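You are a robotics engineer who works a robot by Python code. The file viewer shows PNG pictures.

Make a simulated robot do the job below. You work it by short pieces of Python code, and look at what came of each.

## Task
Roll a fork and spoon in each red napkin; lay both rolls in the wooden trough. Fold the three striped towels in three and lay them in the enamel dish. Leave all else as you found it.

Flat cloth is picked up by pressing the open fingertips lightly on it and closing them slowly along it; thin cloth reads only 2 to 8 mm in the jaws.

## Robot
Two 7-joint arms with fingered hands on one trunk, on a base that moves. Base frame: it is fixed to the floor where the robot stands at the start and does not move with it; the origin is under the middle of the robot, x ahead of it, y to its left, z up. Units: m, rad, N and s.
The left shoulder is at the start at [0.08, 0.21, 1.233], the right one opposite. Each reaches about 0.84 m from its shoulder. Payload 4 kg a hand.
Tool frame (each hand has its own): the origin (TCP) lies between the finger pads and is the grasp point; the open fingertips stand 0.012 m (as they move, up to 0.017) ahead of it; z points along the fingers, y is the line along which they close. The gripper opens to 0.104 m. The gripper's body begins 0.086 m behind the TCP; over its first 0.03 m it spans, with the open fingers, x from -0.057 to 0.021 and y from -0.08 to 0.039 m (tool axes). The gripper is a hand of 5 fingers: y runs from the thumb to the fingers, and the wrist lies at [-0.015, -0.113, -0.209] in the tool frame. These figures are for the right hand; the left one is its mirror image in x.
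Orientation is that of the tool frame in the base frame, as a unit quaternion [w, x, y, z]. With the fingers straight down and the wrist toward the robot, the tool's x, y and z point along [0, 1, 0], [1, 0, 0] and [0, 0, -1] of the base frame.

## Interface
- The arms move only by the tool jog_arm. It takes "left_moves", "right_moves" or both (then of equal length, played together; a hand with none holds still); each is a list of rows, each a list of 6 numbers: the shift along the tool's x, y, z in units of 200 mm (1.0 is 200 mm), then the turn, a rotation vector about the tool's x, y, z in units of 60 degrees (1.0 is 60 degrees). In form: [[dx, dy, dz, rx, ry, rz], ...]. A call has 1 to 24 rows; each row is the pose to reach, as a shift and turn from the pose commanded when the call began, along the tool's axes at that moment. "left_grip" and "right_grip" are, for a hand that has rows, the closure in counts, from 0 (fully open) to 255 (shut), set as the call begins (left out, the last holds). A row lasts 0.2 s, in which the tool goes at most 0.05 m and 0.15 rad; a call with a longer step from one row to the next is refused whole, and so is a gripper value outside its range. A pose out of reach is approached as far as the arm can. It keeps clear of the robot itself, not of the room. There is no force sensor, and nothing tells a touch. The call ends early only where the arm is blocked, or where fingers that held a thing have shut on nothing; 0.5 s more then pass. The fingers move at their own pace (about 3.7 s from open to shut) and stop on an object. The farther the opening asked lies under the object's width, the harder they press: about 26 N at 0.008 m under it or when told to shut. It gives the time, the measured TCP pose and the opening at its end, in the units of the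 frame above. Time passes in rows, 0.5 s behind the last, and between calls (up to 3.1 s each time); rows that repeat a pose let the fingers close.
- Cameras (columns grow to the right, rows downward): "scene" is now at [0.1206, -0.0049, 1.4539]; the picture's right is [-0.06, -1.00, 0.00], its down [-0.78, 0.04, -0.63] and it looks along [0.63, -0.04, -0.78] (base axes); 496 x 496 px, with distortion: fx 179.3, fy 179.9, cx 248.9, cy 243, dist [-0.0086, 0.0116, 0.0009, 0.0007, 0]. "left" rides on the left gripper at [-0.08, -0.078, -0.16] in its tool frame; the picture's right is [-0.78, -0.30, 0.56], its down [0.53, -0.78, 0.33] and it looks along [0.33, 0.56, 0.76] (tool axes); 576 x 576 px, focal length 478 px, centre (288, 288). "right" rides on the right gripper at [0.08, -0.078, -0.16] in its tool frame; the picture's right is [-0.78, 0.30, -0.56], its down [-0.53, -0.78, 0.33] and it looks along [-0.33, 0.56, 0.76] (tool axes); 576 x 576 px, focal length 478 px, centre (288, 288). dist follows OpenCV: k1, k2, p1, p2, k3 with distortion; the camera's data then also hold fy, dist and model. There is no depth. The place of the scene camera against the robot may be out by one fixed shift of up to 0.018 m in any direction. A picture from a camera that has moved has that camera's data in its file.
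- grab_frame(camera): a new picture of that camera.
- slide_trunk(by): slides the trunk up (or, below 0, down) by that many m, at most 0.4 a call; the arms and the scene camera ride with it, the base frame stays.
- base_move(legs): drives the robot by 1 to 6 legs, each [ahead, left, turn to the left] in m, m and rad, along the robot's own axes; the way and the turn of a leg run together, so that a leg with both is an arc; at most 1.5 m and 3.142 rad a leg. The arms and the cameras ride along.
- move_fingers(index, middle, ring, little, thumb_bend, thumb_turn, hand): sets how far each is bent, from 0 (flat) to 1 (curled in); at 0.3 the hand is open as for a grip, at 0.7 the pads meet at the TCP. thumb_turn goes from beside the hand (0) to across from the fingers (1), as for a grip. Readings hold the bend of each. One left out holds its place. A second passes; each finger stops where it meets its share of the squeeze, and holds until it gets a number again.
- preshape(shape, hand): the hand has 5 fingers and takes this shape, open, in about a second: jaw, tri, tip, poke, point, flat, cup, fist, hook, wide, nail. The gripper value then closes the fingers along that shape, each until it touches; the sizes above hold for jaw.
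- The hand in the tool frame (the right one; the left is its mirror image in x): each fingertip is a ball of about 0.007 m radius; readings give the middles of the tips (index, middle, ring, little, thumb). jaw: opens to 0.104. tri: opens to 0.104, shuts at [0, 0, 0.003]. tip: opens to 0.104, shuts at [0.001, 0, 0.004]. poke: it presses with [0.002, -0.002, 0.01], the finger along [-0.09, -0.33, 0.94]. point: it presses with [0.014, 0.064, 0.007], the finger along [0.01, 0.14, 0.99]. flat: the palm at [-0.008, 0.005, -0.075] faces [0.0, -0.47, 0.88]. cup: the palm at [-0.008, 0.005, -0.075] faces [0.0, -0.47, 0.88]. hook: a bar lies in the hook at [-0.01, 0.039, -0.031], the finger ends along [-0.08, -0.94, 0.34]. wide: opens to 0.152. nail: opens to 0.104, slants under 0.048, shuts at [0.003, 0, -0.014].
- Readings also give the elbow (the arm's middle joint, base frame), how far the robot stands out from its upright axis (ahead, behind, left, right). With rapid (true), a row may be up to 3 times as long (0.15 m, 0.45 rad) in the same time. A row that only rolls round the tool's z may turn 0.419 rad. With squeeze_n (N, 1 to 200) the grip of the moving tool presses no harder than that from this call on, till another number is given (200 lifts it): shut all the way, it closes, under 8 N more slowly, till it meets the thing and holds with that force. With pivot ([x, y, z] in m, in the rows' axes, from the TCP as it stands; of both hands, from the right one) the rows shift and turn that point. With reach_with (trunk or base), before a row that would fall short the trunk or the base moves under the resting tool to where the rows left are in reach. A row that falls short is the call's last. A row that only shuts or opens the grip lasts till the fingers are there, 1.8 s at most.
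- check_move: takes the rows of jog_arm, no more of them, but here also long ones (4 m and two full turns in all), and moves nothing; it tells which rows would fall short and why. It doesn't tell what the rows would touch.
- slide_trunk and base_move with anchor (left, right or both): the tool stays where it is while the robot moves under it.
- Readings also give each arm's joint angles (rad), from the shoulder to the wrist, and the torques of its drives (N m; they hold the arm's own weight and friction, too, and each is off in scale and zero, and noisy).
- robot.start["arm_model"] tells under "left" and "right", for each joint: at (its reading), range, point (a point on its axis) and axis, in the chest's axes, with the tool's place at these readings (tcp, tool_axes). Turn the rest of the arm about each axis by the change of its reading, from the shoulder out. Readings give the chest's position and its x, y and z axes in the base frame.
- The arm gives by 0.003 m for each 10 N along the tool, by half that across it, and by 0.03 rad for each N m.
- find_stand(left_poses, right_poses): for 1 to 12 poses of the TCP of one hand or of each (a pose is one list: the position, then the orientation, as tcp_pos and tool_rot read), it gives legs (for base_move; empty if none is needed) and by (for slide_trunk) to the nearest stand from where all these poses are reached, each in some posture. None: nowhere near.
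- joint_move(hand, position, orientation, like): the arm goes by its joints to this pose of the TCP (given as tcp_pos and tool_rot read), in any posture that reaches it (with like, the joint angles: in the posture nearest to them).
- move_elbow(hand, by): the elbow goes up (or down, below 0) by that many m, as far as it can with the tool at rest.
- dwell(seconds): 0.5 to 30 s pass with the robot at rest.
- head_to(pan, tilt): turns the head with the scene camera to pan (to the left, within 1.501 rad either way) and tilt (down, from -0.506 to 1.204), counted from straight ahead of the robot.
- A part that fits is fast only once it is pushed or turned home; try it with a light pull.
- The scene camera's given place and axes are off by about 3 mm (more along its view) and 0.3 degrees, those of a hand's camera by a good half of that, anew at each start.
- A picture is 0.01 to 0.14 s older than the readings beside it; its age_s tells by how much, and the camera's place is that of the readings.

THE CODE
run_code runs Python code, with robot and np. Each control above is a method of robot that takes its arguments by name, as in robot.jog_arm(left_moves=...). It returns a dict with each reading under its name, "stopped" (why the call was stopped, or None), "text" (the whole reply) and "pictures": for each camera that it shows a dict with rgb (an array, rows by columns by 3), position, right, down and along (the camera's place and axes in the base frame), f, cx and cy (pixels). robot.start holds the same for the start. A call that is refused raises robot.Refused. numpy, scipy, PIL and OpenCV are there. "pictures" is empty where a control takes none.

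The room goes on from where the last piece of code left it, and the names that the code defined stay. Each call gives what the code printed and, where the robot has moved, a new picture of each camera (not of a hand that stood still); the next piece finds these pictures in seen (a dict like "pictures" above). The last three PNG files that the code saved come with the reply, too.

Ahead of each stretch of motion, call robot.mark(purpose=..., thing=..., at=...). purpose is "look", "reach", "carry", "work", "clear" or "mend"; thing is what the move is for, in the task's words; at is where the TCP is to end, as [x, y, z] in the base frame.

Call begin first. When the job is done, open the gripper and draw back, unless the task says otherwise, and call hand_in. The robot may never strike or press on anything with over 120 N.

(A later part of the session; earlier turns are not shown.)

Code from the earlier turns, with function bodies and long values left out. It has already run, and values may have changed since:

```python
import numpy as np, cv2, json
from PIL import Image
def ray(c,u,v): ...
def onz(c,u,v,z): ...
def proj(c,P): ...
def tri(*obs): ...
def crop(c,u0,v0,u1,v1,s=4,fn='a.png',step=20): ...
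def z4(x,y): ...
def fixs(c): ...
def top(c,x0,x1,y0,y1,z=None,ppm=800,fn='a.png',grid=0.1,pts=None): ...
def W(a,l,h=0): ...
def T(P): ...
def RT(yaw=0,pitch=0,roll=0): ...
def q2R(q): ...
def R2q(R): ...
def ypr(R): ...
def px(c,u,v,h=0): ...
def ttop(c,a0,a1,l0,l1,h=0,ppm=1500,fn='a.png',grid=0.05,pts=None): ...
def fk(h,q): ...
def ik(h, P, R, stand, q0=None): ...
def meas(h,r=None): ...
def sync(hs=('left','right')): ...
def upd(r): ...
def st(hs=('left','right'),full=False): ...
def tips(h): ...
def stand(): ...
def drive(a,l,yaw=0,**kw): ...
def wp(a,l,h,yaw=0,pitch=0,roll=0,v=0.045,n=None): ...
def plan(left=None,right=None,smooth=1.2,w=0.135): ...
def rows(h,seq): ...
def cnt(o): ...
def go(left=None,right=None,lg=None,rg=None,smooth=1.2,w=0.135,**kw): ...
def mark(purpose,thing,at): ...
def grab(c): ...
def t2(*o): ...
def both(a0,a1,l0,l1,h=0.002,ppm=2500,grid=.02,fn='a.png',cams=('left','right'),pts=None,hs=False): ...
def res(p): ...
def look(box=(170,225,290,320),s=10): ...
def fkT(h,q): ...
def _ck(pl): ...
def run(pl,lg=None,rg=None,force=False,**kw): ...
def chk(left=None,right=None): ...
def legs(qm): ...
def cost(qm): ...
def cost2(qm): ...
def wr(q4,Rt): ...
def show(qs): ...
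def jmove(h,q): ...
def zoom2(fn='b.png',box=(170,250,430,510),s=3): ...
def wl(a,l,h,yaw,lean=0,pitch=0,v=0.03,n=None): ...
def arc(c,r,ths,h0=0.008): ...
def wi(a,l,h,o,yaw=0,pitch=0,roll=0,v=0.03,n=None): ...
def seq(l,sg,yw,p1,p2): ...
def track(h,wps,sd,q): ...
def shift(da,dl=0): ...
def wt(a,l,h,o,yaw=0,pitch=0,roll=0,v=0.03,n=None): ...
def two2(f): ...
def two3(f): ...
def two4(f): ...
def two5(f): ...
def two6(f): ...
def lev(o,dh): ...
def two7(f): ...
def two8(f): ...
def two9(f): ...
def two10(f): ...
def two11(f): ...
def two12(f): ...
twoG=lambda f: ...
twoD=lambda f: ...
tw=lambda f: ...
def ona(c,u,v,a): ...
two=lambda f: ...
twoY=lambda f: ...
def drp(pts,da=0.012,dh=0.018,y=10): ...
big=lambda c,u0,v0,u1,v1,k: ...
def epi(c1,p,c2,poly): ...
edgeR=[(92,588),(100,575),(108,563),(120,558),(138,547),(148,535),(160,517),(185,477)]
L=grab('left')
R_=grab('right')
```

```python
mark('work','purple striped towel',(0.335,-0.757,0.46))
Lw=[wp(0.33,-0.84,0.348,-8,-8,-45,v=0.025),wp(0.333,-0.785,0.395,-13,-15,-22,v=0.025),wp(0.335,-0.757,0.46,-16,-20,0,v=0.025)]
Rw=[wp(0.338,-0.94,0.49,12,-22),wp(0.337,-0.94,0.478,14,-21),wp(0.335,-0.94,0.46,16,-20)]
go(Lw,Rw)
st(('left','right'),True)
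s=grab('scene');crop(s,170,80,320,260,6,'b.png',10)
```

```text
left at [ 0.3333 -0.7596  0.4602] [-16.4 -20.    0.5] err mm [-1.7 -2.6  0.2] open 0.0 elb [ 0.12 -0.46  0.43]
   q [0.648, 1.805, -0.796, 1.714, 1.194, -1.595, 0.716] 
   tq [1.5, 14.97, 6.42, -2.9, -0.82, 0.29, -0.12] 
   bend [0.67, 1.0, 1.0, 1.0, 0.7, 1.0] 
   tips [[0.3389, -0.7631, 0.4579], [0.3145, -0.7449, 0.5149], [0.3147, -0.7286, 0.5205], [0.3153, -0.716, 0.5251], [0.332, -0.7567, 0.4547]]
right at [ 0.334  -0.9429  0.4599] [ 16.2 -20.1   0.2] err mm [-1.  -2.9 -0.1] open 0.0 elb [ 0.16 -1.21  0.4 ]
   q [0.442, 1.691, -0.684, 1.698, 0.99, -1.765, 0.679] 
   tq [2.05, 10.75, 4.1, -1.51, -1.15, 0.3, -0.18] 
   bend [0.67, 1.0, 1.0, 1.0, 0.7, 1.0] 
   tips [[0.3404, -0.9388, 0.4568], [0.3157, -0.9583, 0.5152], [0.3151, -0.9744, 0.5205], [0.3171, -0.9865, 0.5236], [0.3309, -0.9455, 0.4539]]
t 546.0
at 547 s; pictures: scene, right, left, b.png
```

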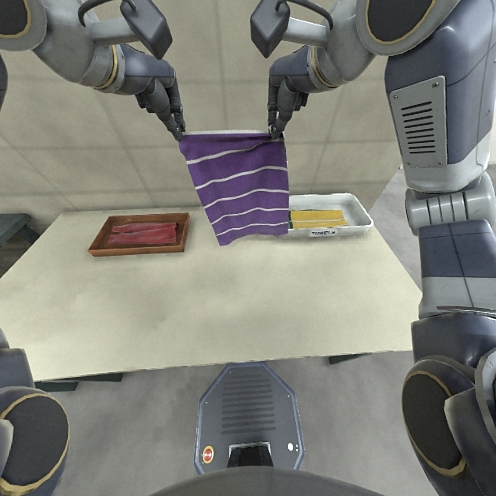

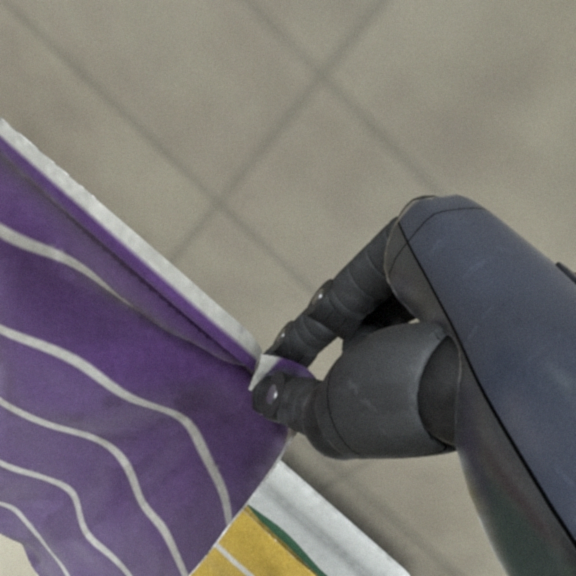

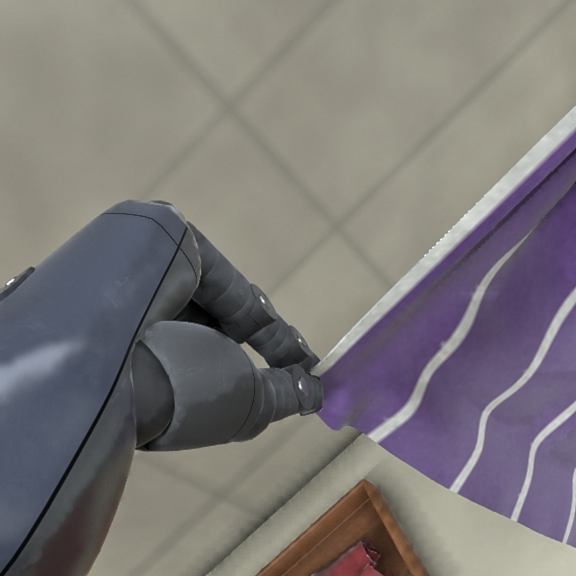

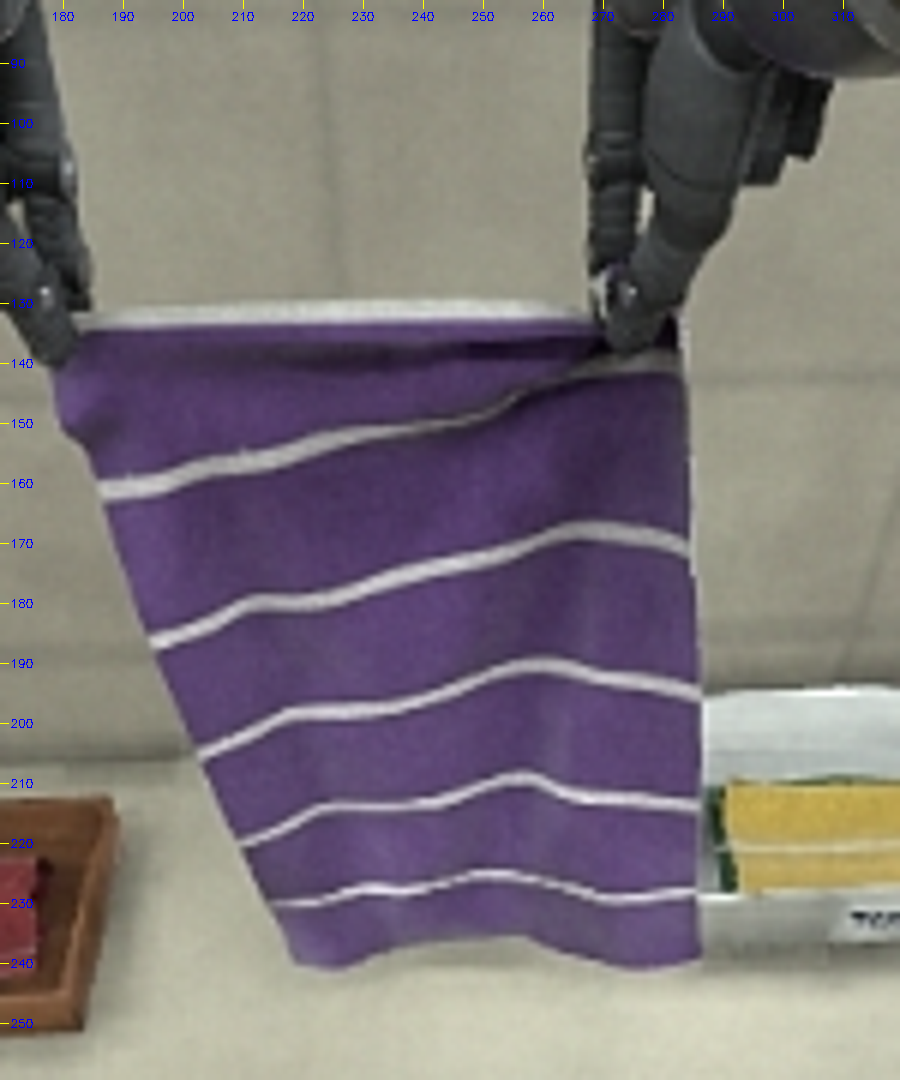

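```python
mark('carry','purple striped towel',(0.30,-1.098,0.045))
drive(-0.455,-1.215)
st(('left','right'),False)
l1,l2=-1.098,-1.274
Lw=[wp(-0.022,l1,0.395,-15,-20),wp(-0.028,l1,0.312,-15,-20,v=0.035)]
Rw=[wp(-0.022,l2,0.355,15,-20),wp(-0.028,l2,0.270,15,-20,v=0.035)]
Lw2=[wp(0.035,l1,0.268,-15,-21,v=0.035),wp(0.13,l1,0.183,-15,-23,v=0.035),wp(0.225,l1,0.10,-15,-26,v=0.035),wp(0.298,l1,0.045,-15,-28,v=0.025)]
Rw2=[wp(0.03,l2,0.23,15,-21,v=0.035),wp(0.11,l2,0.158,15,-23,v=0.035),wp(0.193,l2,0.088,15,-26,v=0.035),wp(0.257,l2,0.042,15,-28,v=0.025)]
chk(Lw+Lw2,Rw+Rw2)
go(Lw,Rw)
st(('left','right'),True)
s=grab('scene');crop(s,150,130,330,340,4,'b.png')
```

```text
stand [-0.4533 -1.2167  1.2292 -1.2605]
left at [ 0.0656 -1.1242  0.4605] [-17.7 -20.    0.6] err mm [0. 0. 0.] open 0.0 elb [-0.12 -0.84  0.42]
right at [ 0.0625 -1.3074  0.4604] [ 14.9 -20.1   0.3] err mm [0. 0. 0.] open 0.0 elb [-0.12 -1.57  0.4 ]
t 551.7
20 rows: every row is in reach
left at [-0.029  -1.0977  0.3113] [-15.2 -20.1   0. ] err mm [-1.   0.3 -0.7] open 0.0 elb [-0.19 -0.77  0.34]
   q [0.904, 1.468, -0.981, 2.347, 1.007, -1.597, 1.002] 
   tq [0.68, 12.02, 5.34, -2.14, -0.93, 0.13, -0.07] 
   bend [0.67, 1.0, 1.0, 1.0, 0.7, 1.0] 
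   tips [[-0.0233, -1.1011, 0.309], [-0.0481, -1.083, 0.3659], [-0.0481, -1.0667, 0.3713], [-0.0478, -1.054, 0.3759], [-0.0303, -1.095, 0.3058]]
right at [-0.0286 -1.2723  0.2703] [ 14.9 -20.2  -0. ] err mm [-0.6  1.7  0.3] open 0.0 elb [-0.15 -1.61  0.32]
   q [0.576, 1.4, -1.216, 2.302, 0.688, -1.663, 1.18] 
   tq [1.17, 8.49, 3.51, -0.37, -1.01, -0.41, -0.13] 
   bend [0.67, 1.0, 1.0, 1.0, 0.7, 1.0] 
   tips [[-0.023, -1.2688, 0.2665], [-0.0475, -1.2872, 0.3256], [-0.0484, -1.3032, 0.3309], [-0.0467, -1.3154, 0.3341], [-0.0336, -1.275, 0.2644]]
t 554.6
at 556 s; pictures: scene, right, left, b.png
```

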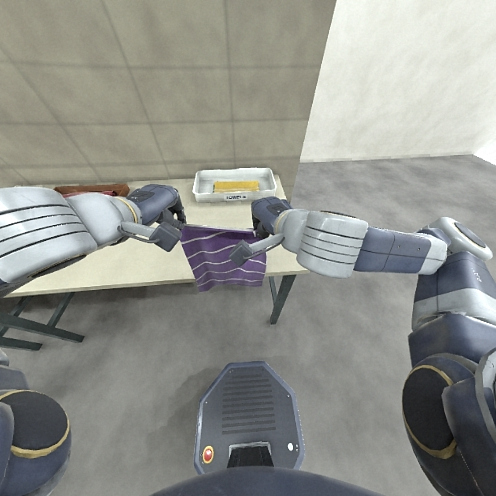

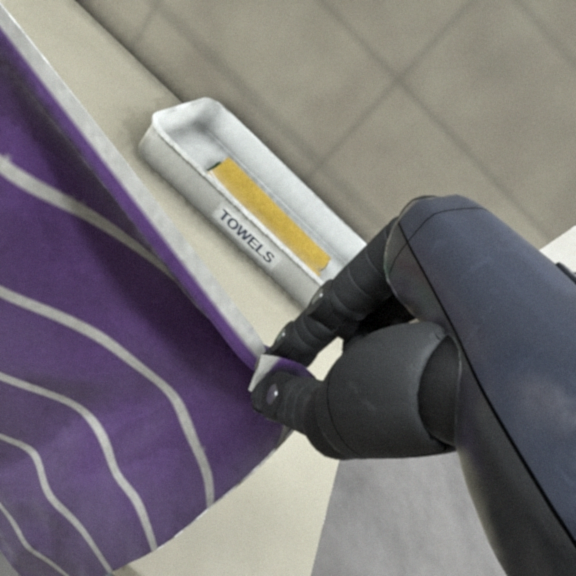

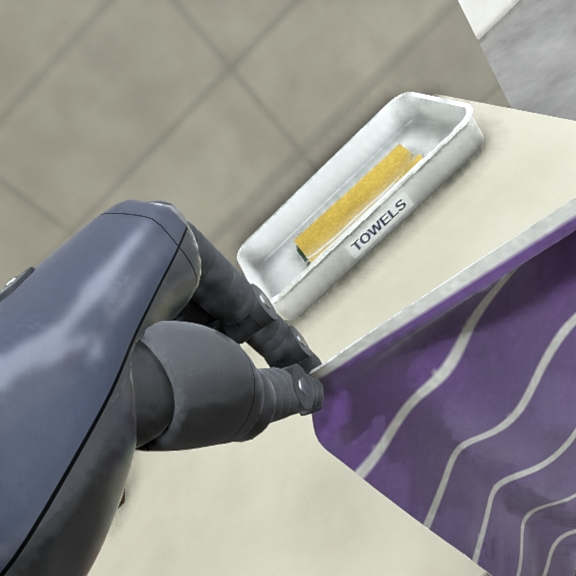

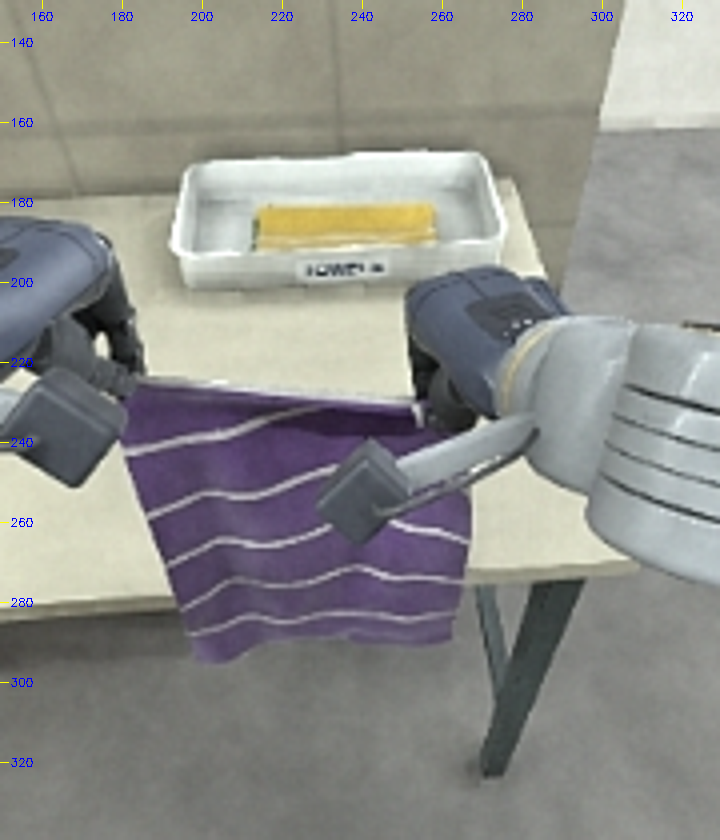

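```python
go(Lw2,Rw2)
st(('left','right'),True)
s=grab('scene')
ttop(s,-0.08,0.40,-1.42,-1.0,0.002,2000,'c.png',0.02)
```

```text
left at [ 0.2985 -1.0974  0.0447] [-15.1 -28.    0.2] err mm [ 0.5  0.6 -0.3] open 0.0 elb [-0.15 -0.88  0.23]
   q [0.473, 1.045, -1.41, 0.935, 0.354, -0.33, 0.766] 
   tq [0.94, 20.53, 6.52, 3.5, -0.31, 0.62, 0.06] 
   bend [0.68, 1.0, 1.0, 1.0, 0.7, 1.0] 
   tips [[0.3045, -1.1008, 0.0433], [0.2724, -1.0809, 0.0957], [0.2715, -1.0645, 0.1006], [0.2713, -1.0517, 0.1047], [0.2979, -1.0948, 0.039]]
right at [ 0.257  -1.2735  0.0413] [ 14.8 -27.6  -0.1] err mm [-0.   0.5 -0.7] open 0.0 elb [-0.15 -1.54  0.22]
   q [0.368, 1.028, -1.484, 1.063, 0.08, -0.489, 1.107] 
   tq [1.05, 12.87, 4.71, 2.82, -0.66, 0.35, -0.03] 
   bend [0.67, 1.0, 1.0, 1.0, 0.7, 1.0] 
   tips [[0.263, -1.2699, 0.0384], [0.2313, -1.29, 0.0933], [0.2297, -1.3063, 0.0979], [0.231, -1.3186, 0.1009], [0.2527, -1.276, 0.0348]]
t 561.8
at 563 s; pictures: scene, right, left, c.png
```

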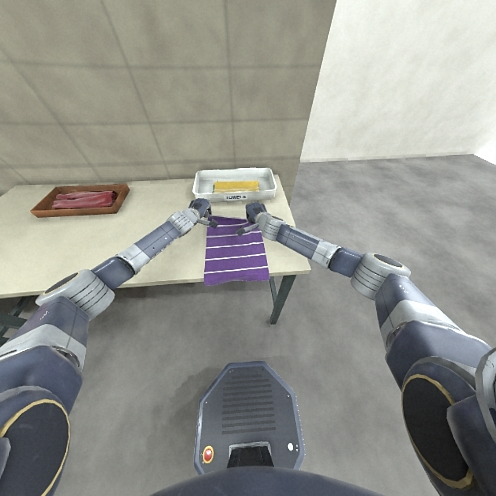

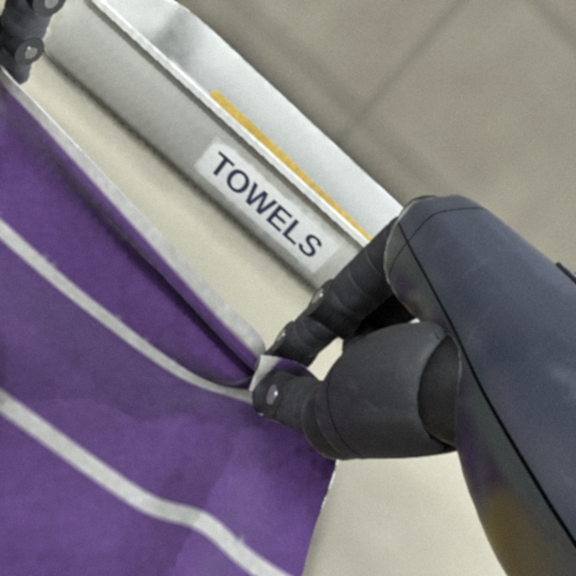

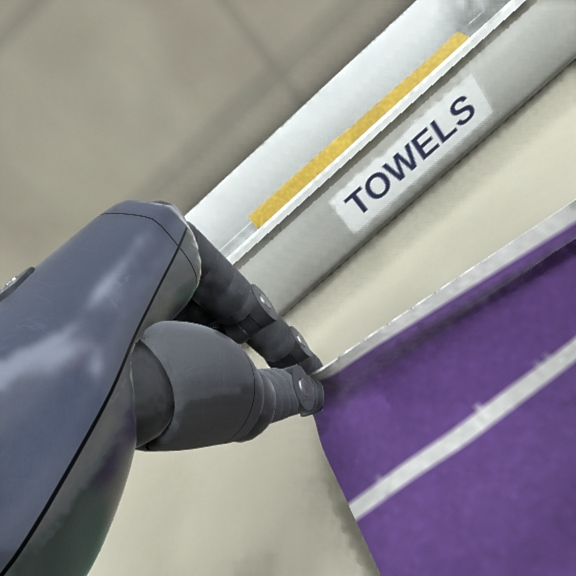

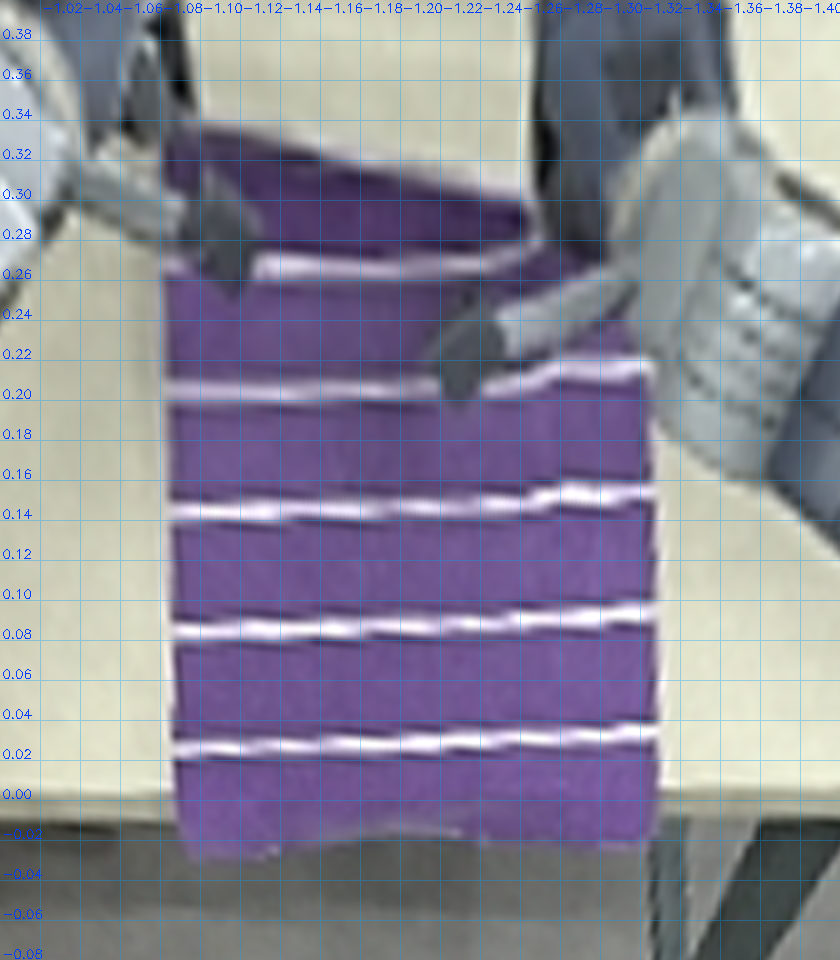

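```python
go([wp(0.314,l1,0.032,-15,-29,v=0.012)],[wp(0.264,l2,0.03,15,-27,v=0.012)])
mark('clear','purple striped towel',(0.29,-1.10,0.09))
go([wt(0.309,l1+0.001,0.028,0.03,-15,-29,n=4),wt(0.295,l1,0.07,0.04,-15,-29,v=0.03)],[wt(0.259,l2-0.001,0.028,0.035,15,-25,n=4),wt(0.255,l2-0.01,0.07,0.045,15,-25,v=0.03)],lg=0.045,rg=0.045)
mark('reach','purple striped towel',(-0.025,-1.10,0.03))
go([wp(0.14,-1.10,0.085,-15,-29),wi(0.014,-1.112,0.05,0.075,-15,-33,v=0.04)],[wp(0.11,-1.315,0.085,15,-28),wi(0.014,-1.305,0.05,0.075,15,-33,v=0.04)],lg=0.072,rg=0.072)
st(('left','right'),True)
both(-0.06,0.16,-1.36,-1.04,0.002,2500,.02,'c.png',hs=True)
s=grab('scene');crop(s,180,190,300,300,7,'b.png',10)
```

```text
left at [-0.0229 -1.1016  0.0286] [-15.1 -32.7   0.2] err mm [ 0.9  0.3 -0.8] open 0.072 elb [-0.42 -0.81  0.16]
   q [1.78, 0.7, -2.51, 2.046, -0.71, -0.599, 1.236] 
   tq [0.14, 4.7, 3.7, 8.34, -0.41, 0.47, 0.07] 
   bend [0.42, 0.93, 0.95, 0.96, 0.42, 1.0] 
   tips [[0.0143, -1.1116, 0.0481], [-0.0482, -1.0859, 0.0661], [-0.051, -1.0686, 0.0711], [-0.0534, -1.0568, 0.076], [-0.0571, -1.0922, 0.0023]]
right at [-0.0239 -1.314   0.0293] [ 15.1 -32.9  -0.1] err mm [-0.2  1.1 -0.1] open 0.0703 elb [-0.38 -1.64  0.16]
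   q [1.508, 0.717, -2.431, 2.021, -0.735, -0.733, 1.354] 
   tq [0.02, 3.31, 2.79, 5.83, -0.74, 0.36, -0.05] 
   bend [0.42, 0.93, 0.95, 0.96, 0.42, 1.0] 
   tips [[0.0132, -1.304, 0.0493], [-0.0492, -1.3302, 0.0672], [-0.0519, -1.3469, 0.071], [-0.0533, -1.3592, 0.0766], [-0.0584, -1.3236, 0.0028]]
t 569.7
at 570 s; pictures: scene, right, left, c.png, b.png
```

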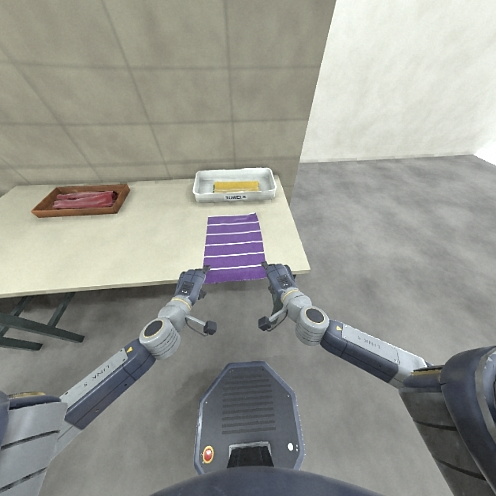

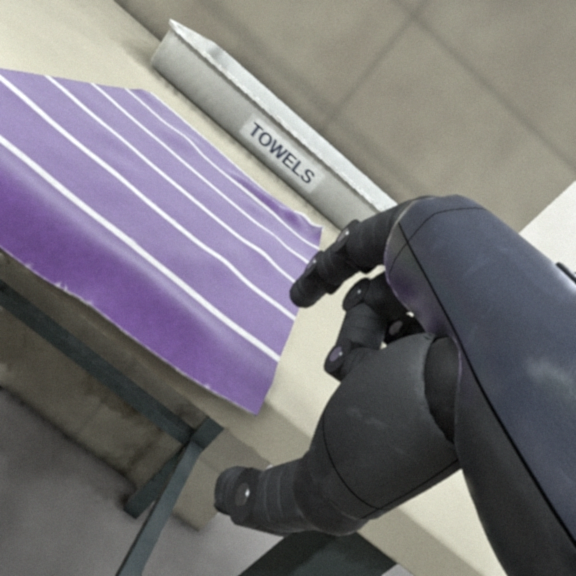

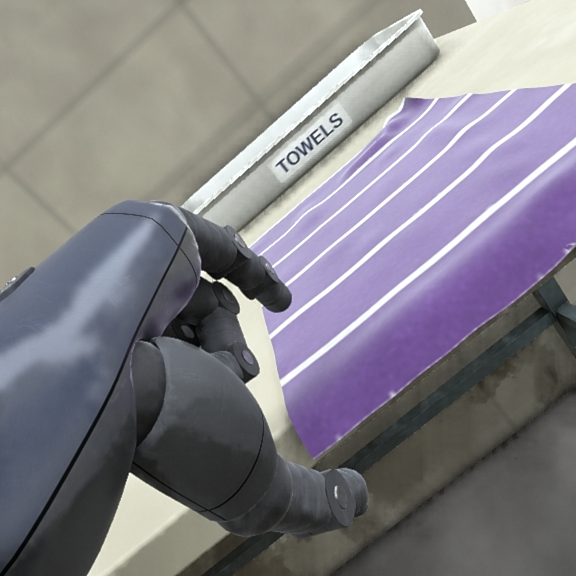

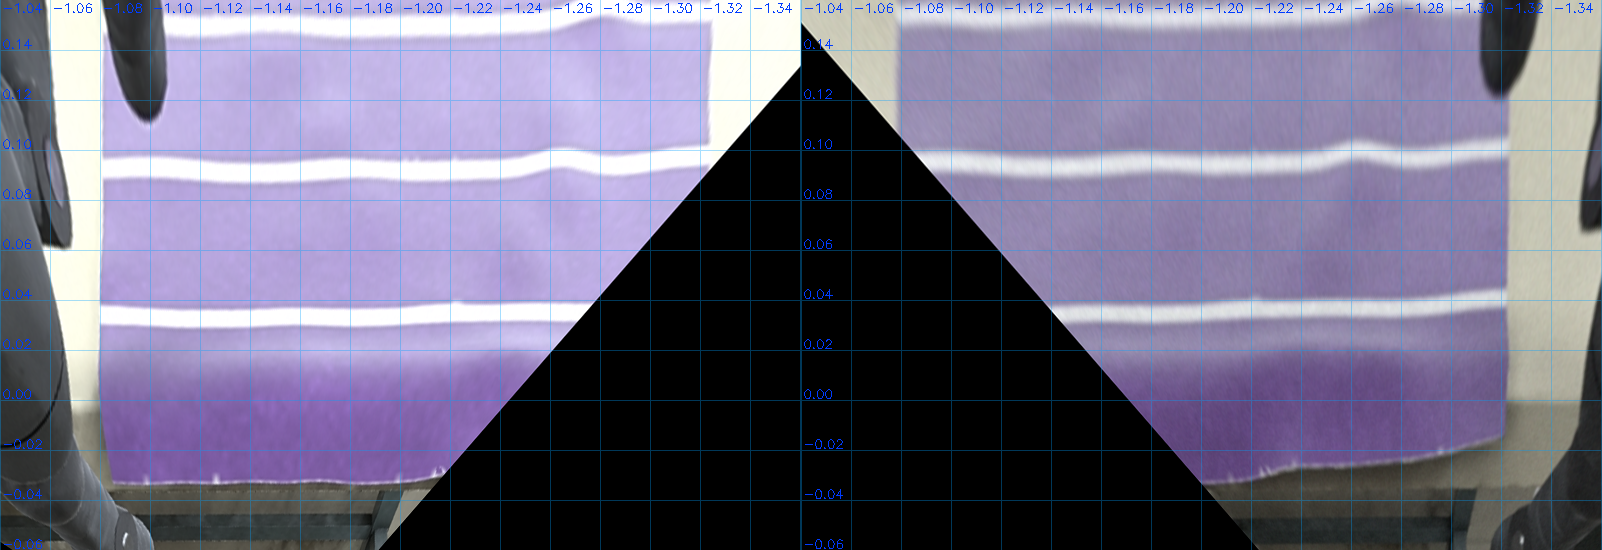

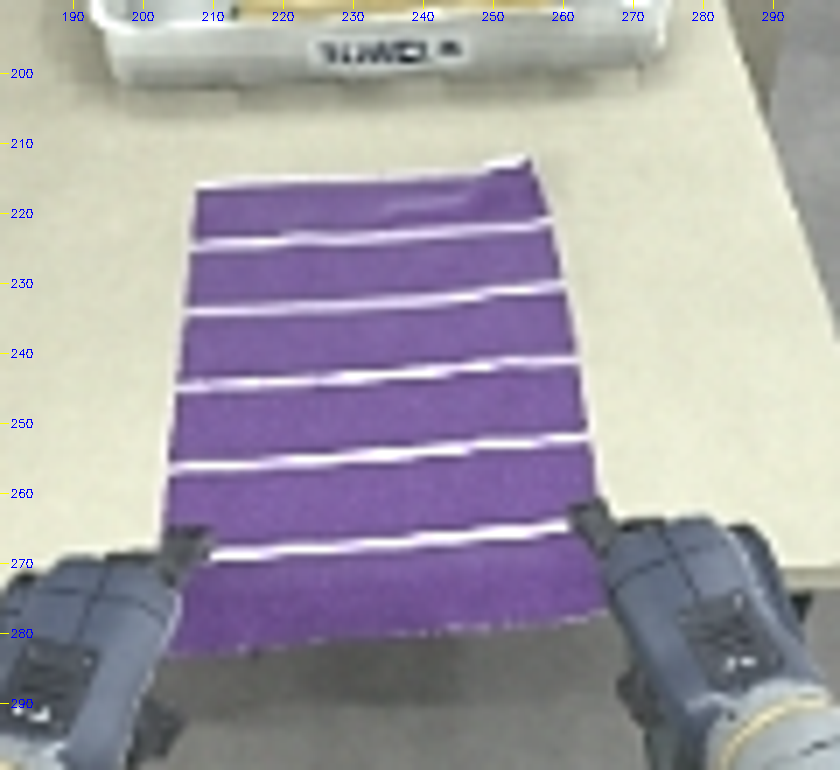

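```python
two=lambda f:(f(-1.096,1),f(-1.305,-1))
a0={1:0.018,-1:0.020};a1={1:0.013,-1:0.009}
A=two(lambda l,s:[wi(a0[s],l-0.004*s,0.016,0.072,-15*s,-32,v=0.02),wi(a0[s],l-0.004*s,0.0035,0.072,-15*s,-32,v=0.008),wi(a1[s],l-0.004*s,0.0035,0.072,-15*s,-32,n=2),wi(a1[s]+0.002,l-0.004*s,0.018,0.072,-15*s,-33,n=1.5)])
B=two(lambda l,s:[wt(-0.032,l+0.005*s,-0.034,0.066,-15*s,-39,n=2.5),wt(-0.0115,l,-0.031,0.062,-15*s,-40,n=2.5),wt(-0.0115,l,-0.02,0.062,-15*s,-40,n=1.2),wt(-0.012,l,-0.009,0.062,-15*s,-40,n=1.3)])
chk(A[0]+B[0],A[1]+B[1])
mark('work','purple striped towel',(-0.022,-1.09,-0.005))
go(*A)
st(('left','right'),True)
both(-0.06,0.10,-1.36,-1.04,0.002,2500,.02,'c.png',hs=True)
```

```text
16 rows: every row is in reach
left at [-0.0217 -1.0896 -0.0026] [-15.1 -32.7   0.2] err mm [-0.1  0.6 -0.8] open 0.074 elb [-0.37 -0.77  0.19]
   q [1.552, 0.84, -2.506, 1.944, -0.916, -0.689, 1.646] 
   tq [0.1, 6.06, 4.24, 7.16, -0.56, -0.01, 0.03] 
   bend [0.42, 0.93, 0.95, 0.96, 0.42, 1.0] 
   tips [[0.0155, -1.0996, 0.0169], [-0.047, -1.0739, 0.0349], [-0.0498, -1.0567, 0.0399], [-0.0522, -1.0448, 0.0448], [-0.0559, -1.0803, -0.0289]]
right at [-0.0256 -1.3103 -0.0022] [ 15.  -32.7  -0.1] err mm [-0.1  0.5 -0.4] open 0.0737 elb [-0.38 -1.63  0.16]
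   q [1.48, 0.702, -2.477, 1.923, -0.859, -0.728, 1.494] 
   tq [0.15, 2.88, 2.43, 5.6, -0.81, 0.15, 0.01] 
   bend [0.42, 0.93, 0.95, 0.96, 0.42, 1.0] 
   tips [[0.0116, -1.3003, 0.0177], [-0.0507, -1.3264, 0.0358], [-0.0535, -1.3431, 0.0397], [-0.0549, -1.3554, 0.0453], [-0.0602, -1.3199, -0.0285]]
t 572.3
at 573 s; pictures: scene, right, left, c.png
```

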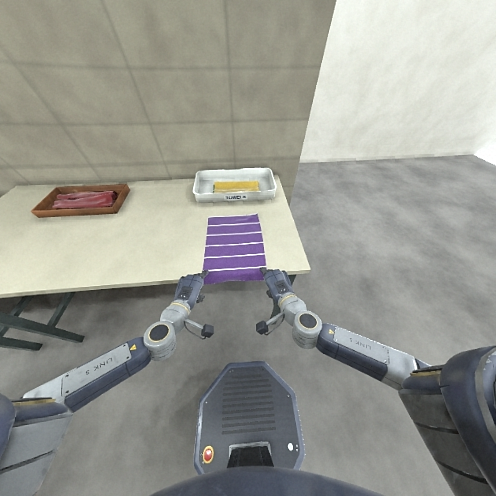

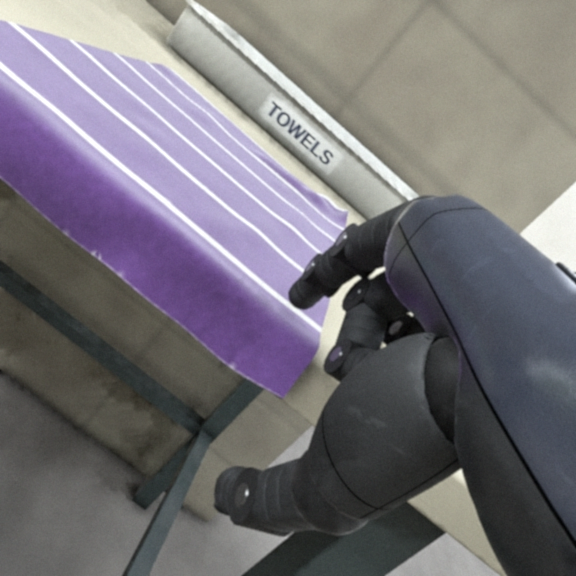

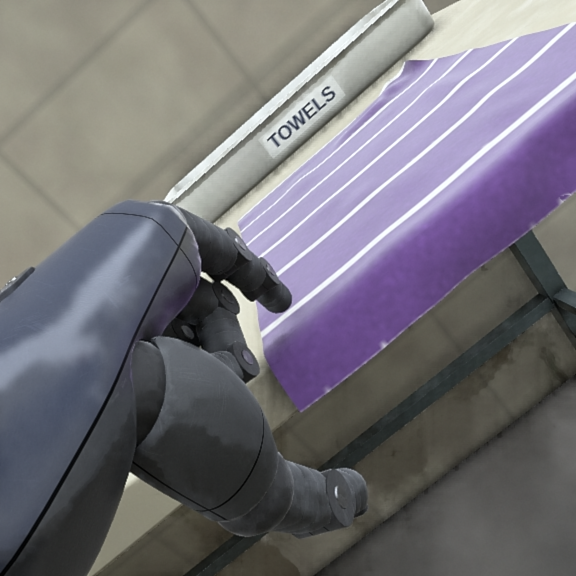

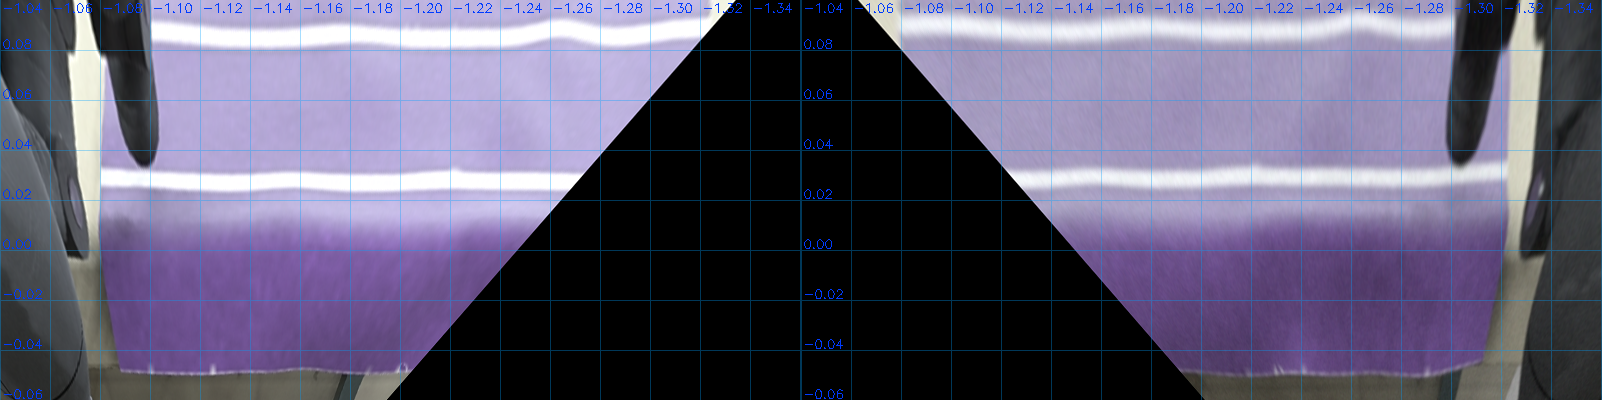

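```python
mark('reach','purple striped towel',(0.012,-1.10,0.018))
go(*two(lambda l,s:[wt(-0.033,l+0.005*s,-0.038,0.068,-15*s,-40,n=2.5),wt(-0.0115,l,-0.036,0.064,-15*s,-41,n=2.5),wt(-0.012,l,-0.022,0.064,-15*s,-41,n=1.5),wt(-0.0125,l,-0.009,0.064,-15*s,-40,n=1.5)]),lg=0.064,rg=0.064)
st(('left','right'),True)
R_=grab('right');L=grab('left')
Image.fromarray(np.hstack([np.array(Image.fromarray(L['rgb'][260:576,120:440]).resize((800,790),Image.BICUBIC)),np.array(Image.fromarray(R_['rgb'][260:576,136:456]).resize((800,790),Image.BICUBIC))])).save('a.png')
```

```text
left at [ 0.0143 -1.1027  0.0177] [-15.2 -40.2   0.1] err mm [ 0.1  0.4 -0.3] open 0.0663 elb [-0.36 -0.79  0.18]
   q [1.47, 0.785, -2.412, 1.873, -1.066, -0.682, 1.766] 
   tq [0.51, 5.85, 4.21, 7.34, -0.6, -0.16, 0.1] 
   bend [0.44, 0.93, 0.95, 0.96, 0.45, 1.0] 
   tips [[0.0466, -1.1117, 0.04], [-0.0155, -1.0857, 0.0511], [-0.0188, -1.0683, 0.0552], [-0.0218, -1.0563, 0.0593], [-0.0132, -1.0948, -0.0098]]
right at [ 0.0147 -1.2969  0.0175] [ 15.  -40.1  -0.1] err mm [ 0.6  1.  -0.5] open 0.0658 elb [-0.36 -1.62  0.15]
   q [1.388, 0.635, -2.346, 1.834, -1.005, -0.677, 1.599] 
   tq [0.54, 3.45, 2.6, 5.97, -0.87, -0.04, 0.08] 
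   bend [0.45, 0.93, 0.95, 0.96, 0.45, 1.0] 
   tips [[0.0463, -1.2885, 0.0391], [-0.0149, -1.3142, 0.0515], [-0.018, -1.331, 0.0544], [-0.0201, -1.3435, 0.0594], [-0.0135, -1.3045, -0.0109]]
t 575.0
at 575 s; pictures: scene, right, left, a.png
```

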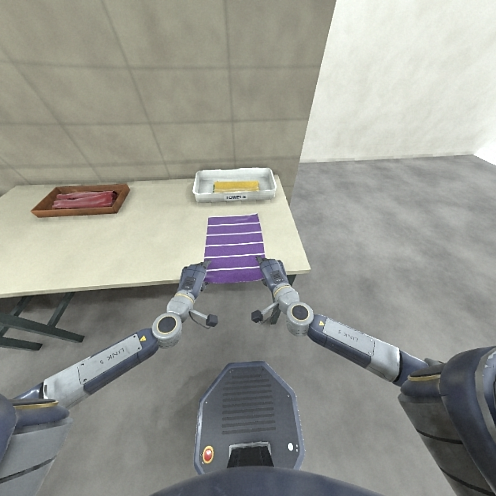

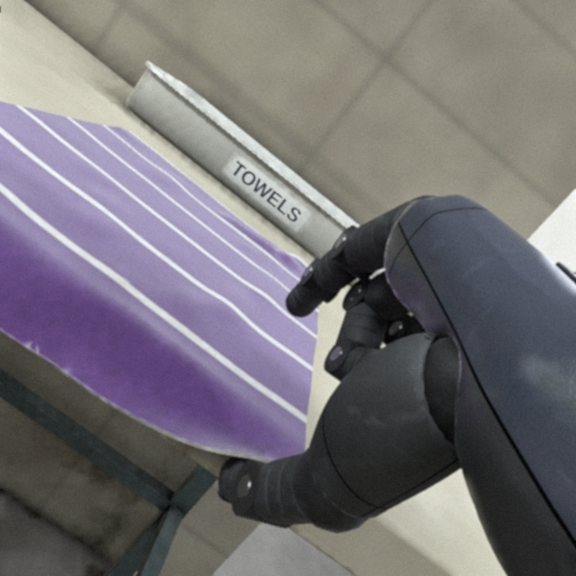

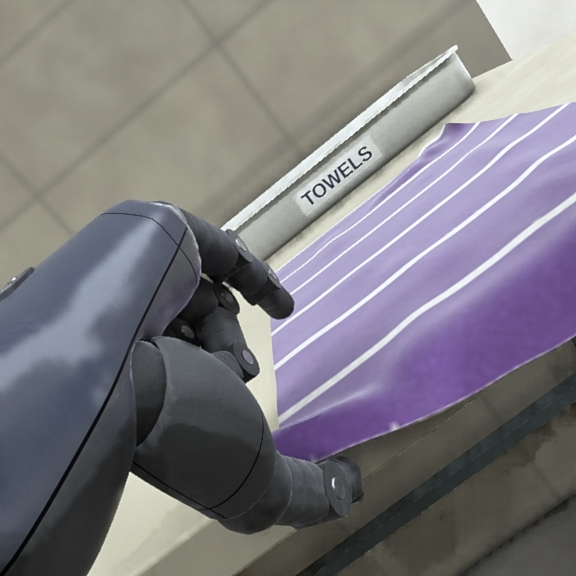

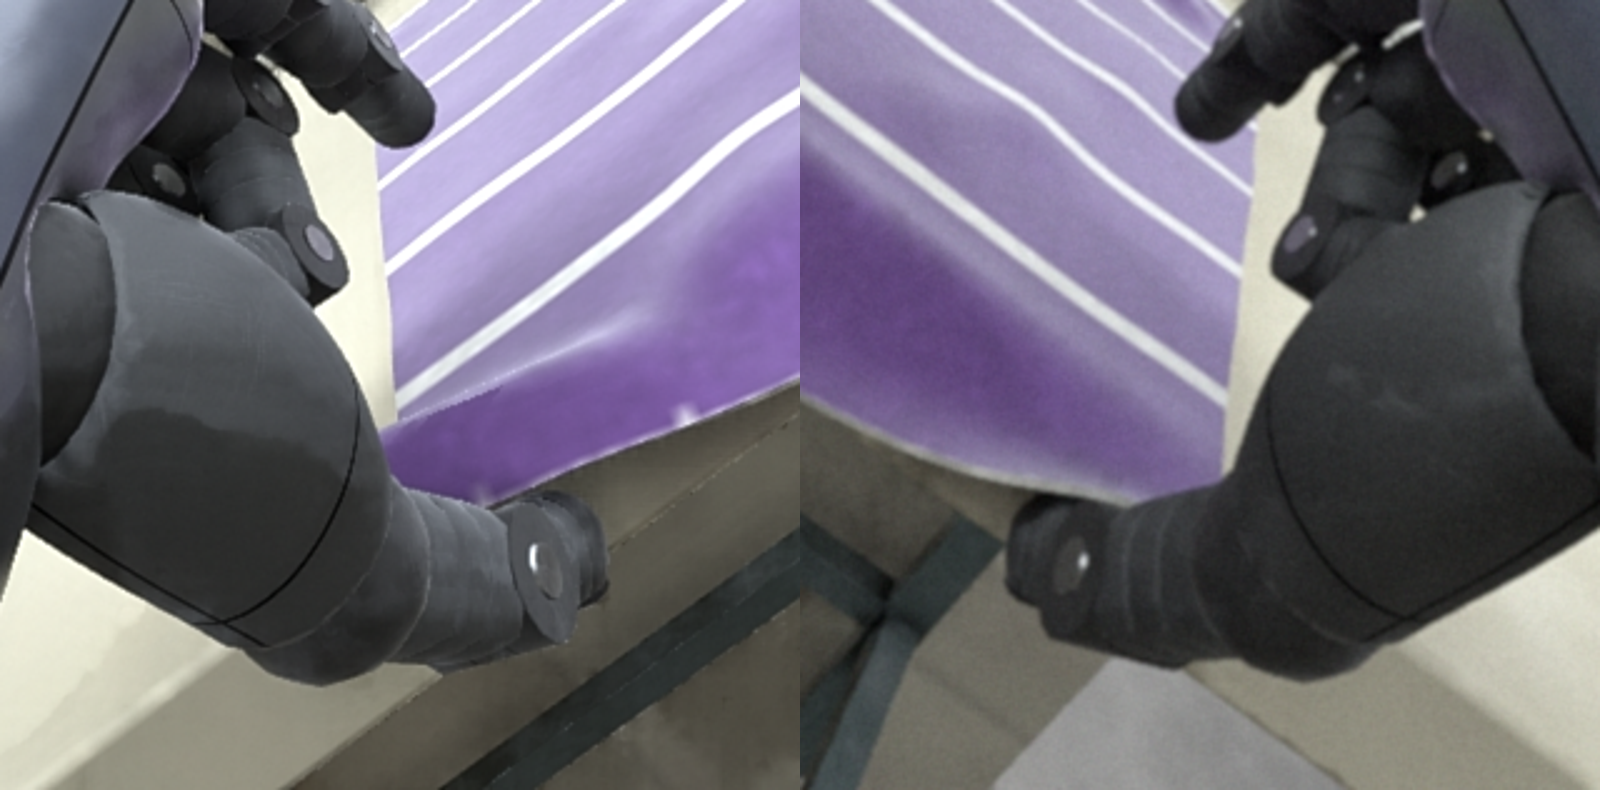

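```python
go([wt(-0.022,-1.094,-0.006,0.064,-15,-40,n=2),wt(-0.020,-1.094,-0.009,0.064,-15,-40,n=1),wt(-0.011,-1.096,-0.008,0.064,-15,-40,n=2)],None)
st(('left',),True)
L=grab('left')
crop(L,160,280,480,576,4,'a.png',20)
```

```text
left at [ 0.0166 -1.1028  0.0185] [-15.2 -40.1   0.1] err mm [ 0.9  0.3 -0.5] open 0.0663 elb [-0.35 -0.79  0.18]
   q [1.463, 0.784, -2.4, 1.871, -1.054, -0.677, 1.759] 
   tq [-0.26, 5.86, 4.71, 7.55, -0.5, -0.29, 0.02] 
   bend [0.44, 0.93, 0.95, 0.96, 0.45, 1.0] 
   tips [[0.0489, -1.1118, 0.0407], [-0.0131, -1.0858, 0.052], [-0.0164, -1.0684, 0.0561], [-0.0194, -1.0564, 0.0602], [-0.011, -1.0949, -0.009]]
t 576.7
at 577 s; pictures: scene, a.png
```

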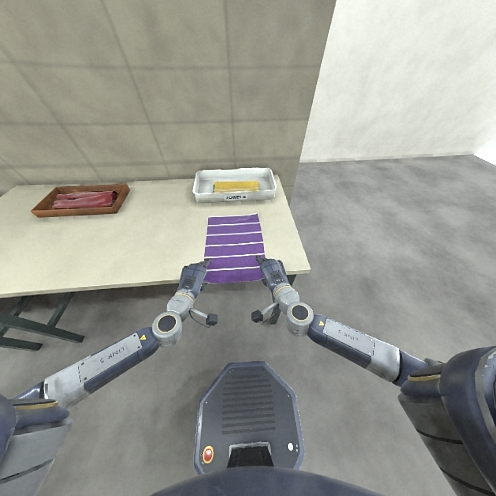

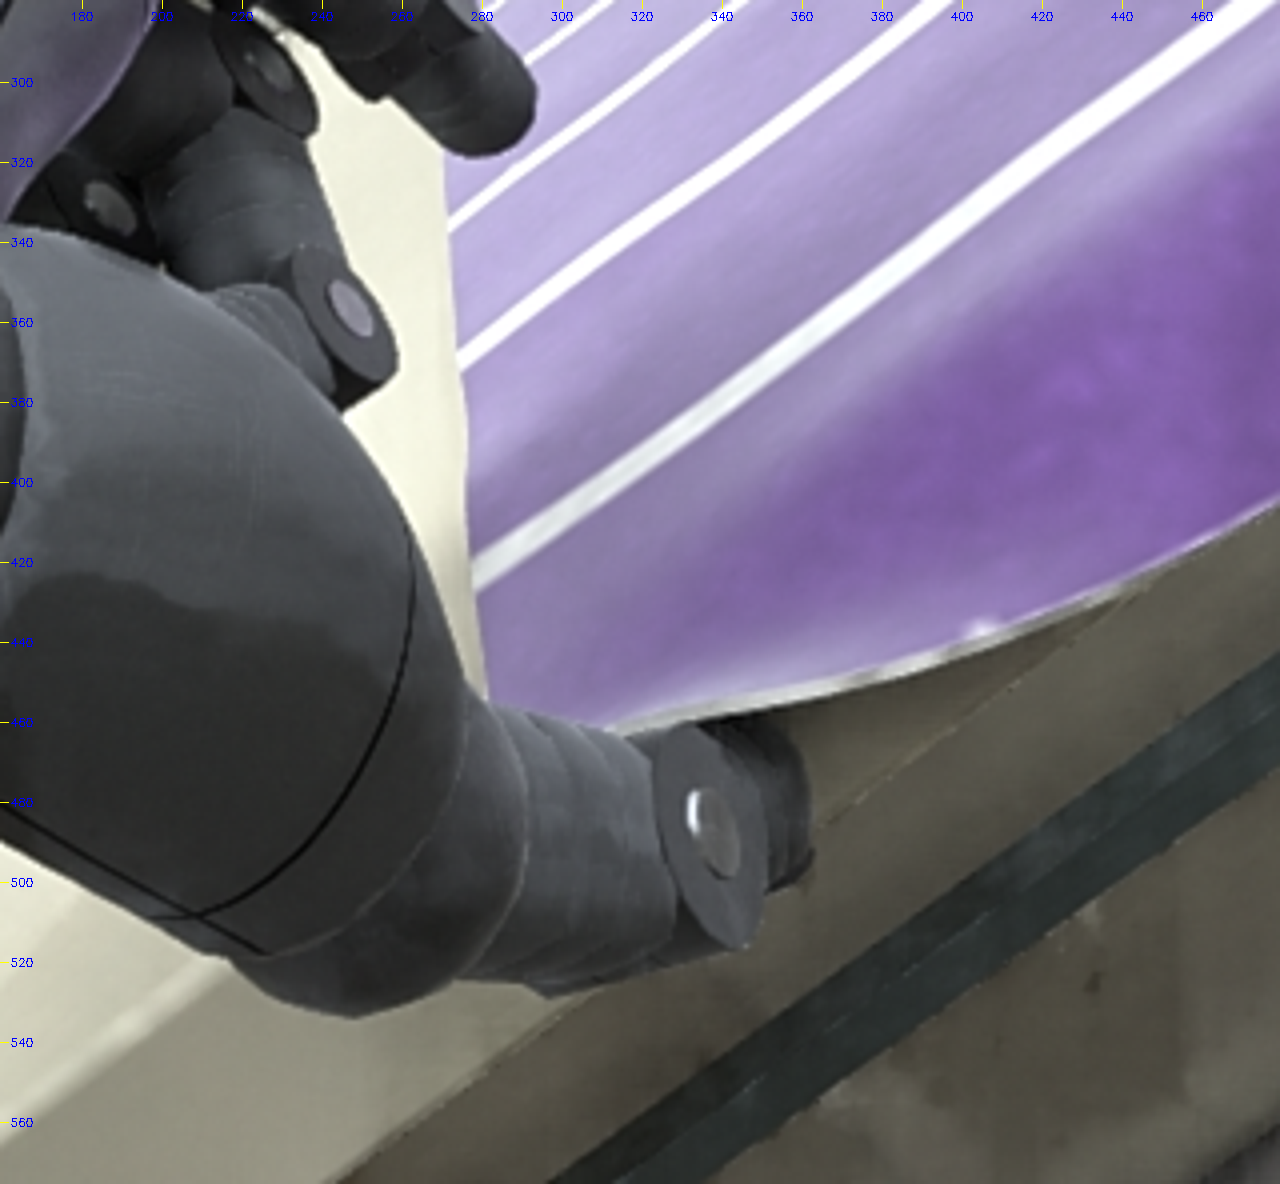

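```python
go(*two(lambda l,s:[wt(-0.0095,l,-0.002,0.048,-15*s,-40,n=2.5),wt(-0.008,l,0.003,0.03,-15*s,-40,n=3),wt(-0.008,l,0.004,0.0,-15*s,-40,n=5),wt(-0.008,l,0.004,0.0,-15*s,-40,n=2)]),lg=0,rg=0,squeeze_n=10)
mark('carry','purple striped towel',(0.18,-1.11,0.46))
go(*two(lambda l,s:[wp(0.007,l,0.07,-13*s,-38,v=0.025)]))
R_=grab('right');L=grab('left')
Image.fromarray(np.hstack([np.array(Image.fromarray(L['rgb'][260:576,120:440]).resize((800,790),Image.BICUBIC)),np.array(Image.fromarray(R_['rgb'][260:576,136:456]).resize((800,790),Image.BICUBIC))])).save('a.png')
st(('left','right'),False)
```

```text
left at [ 0.0074 -1.0957  0.07  ] [-13.2 -38.3   0.1] err mm [0.4 0.3 0. ] open 0.0 elb [-0.35 -0.77  0.2 ]
right at [ 0.0077 -1.3038  0.0702] [ 12.9 -38.    0. ] err mm [0.7 1.2 0.2] open 0.0 elb [-0.35 -1.63  0.16]
t 583.4
at 584 s; pictures: scene, right, left, a.png
```

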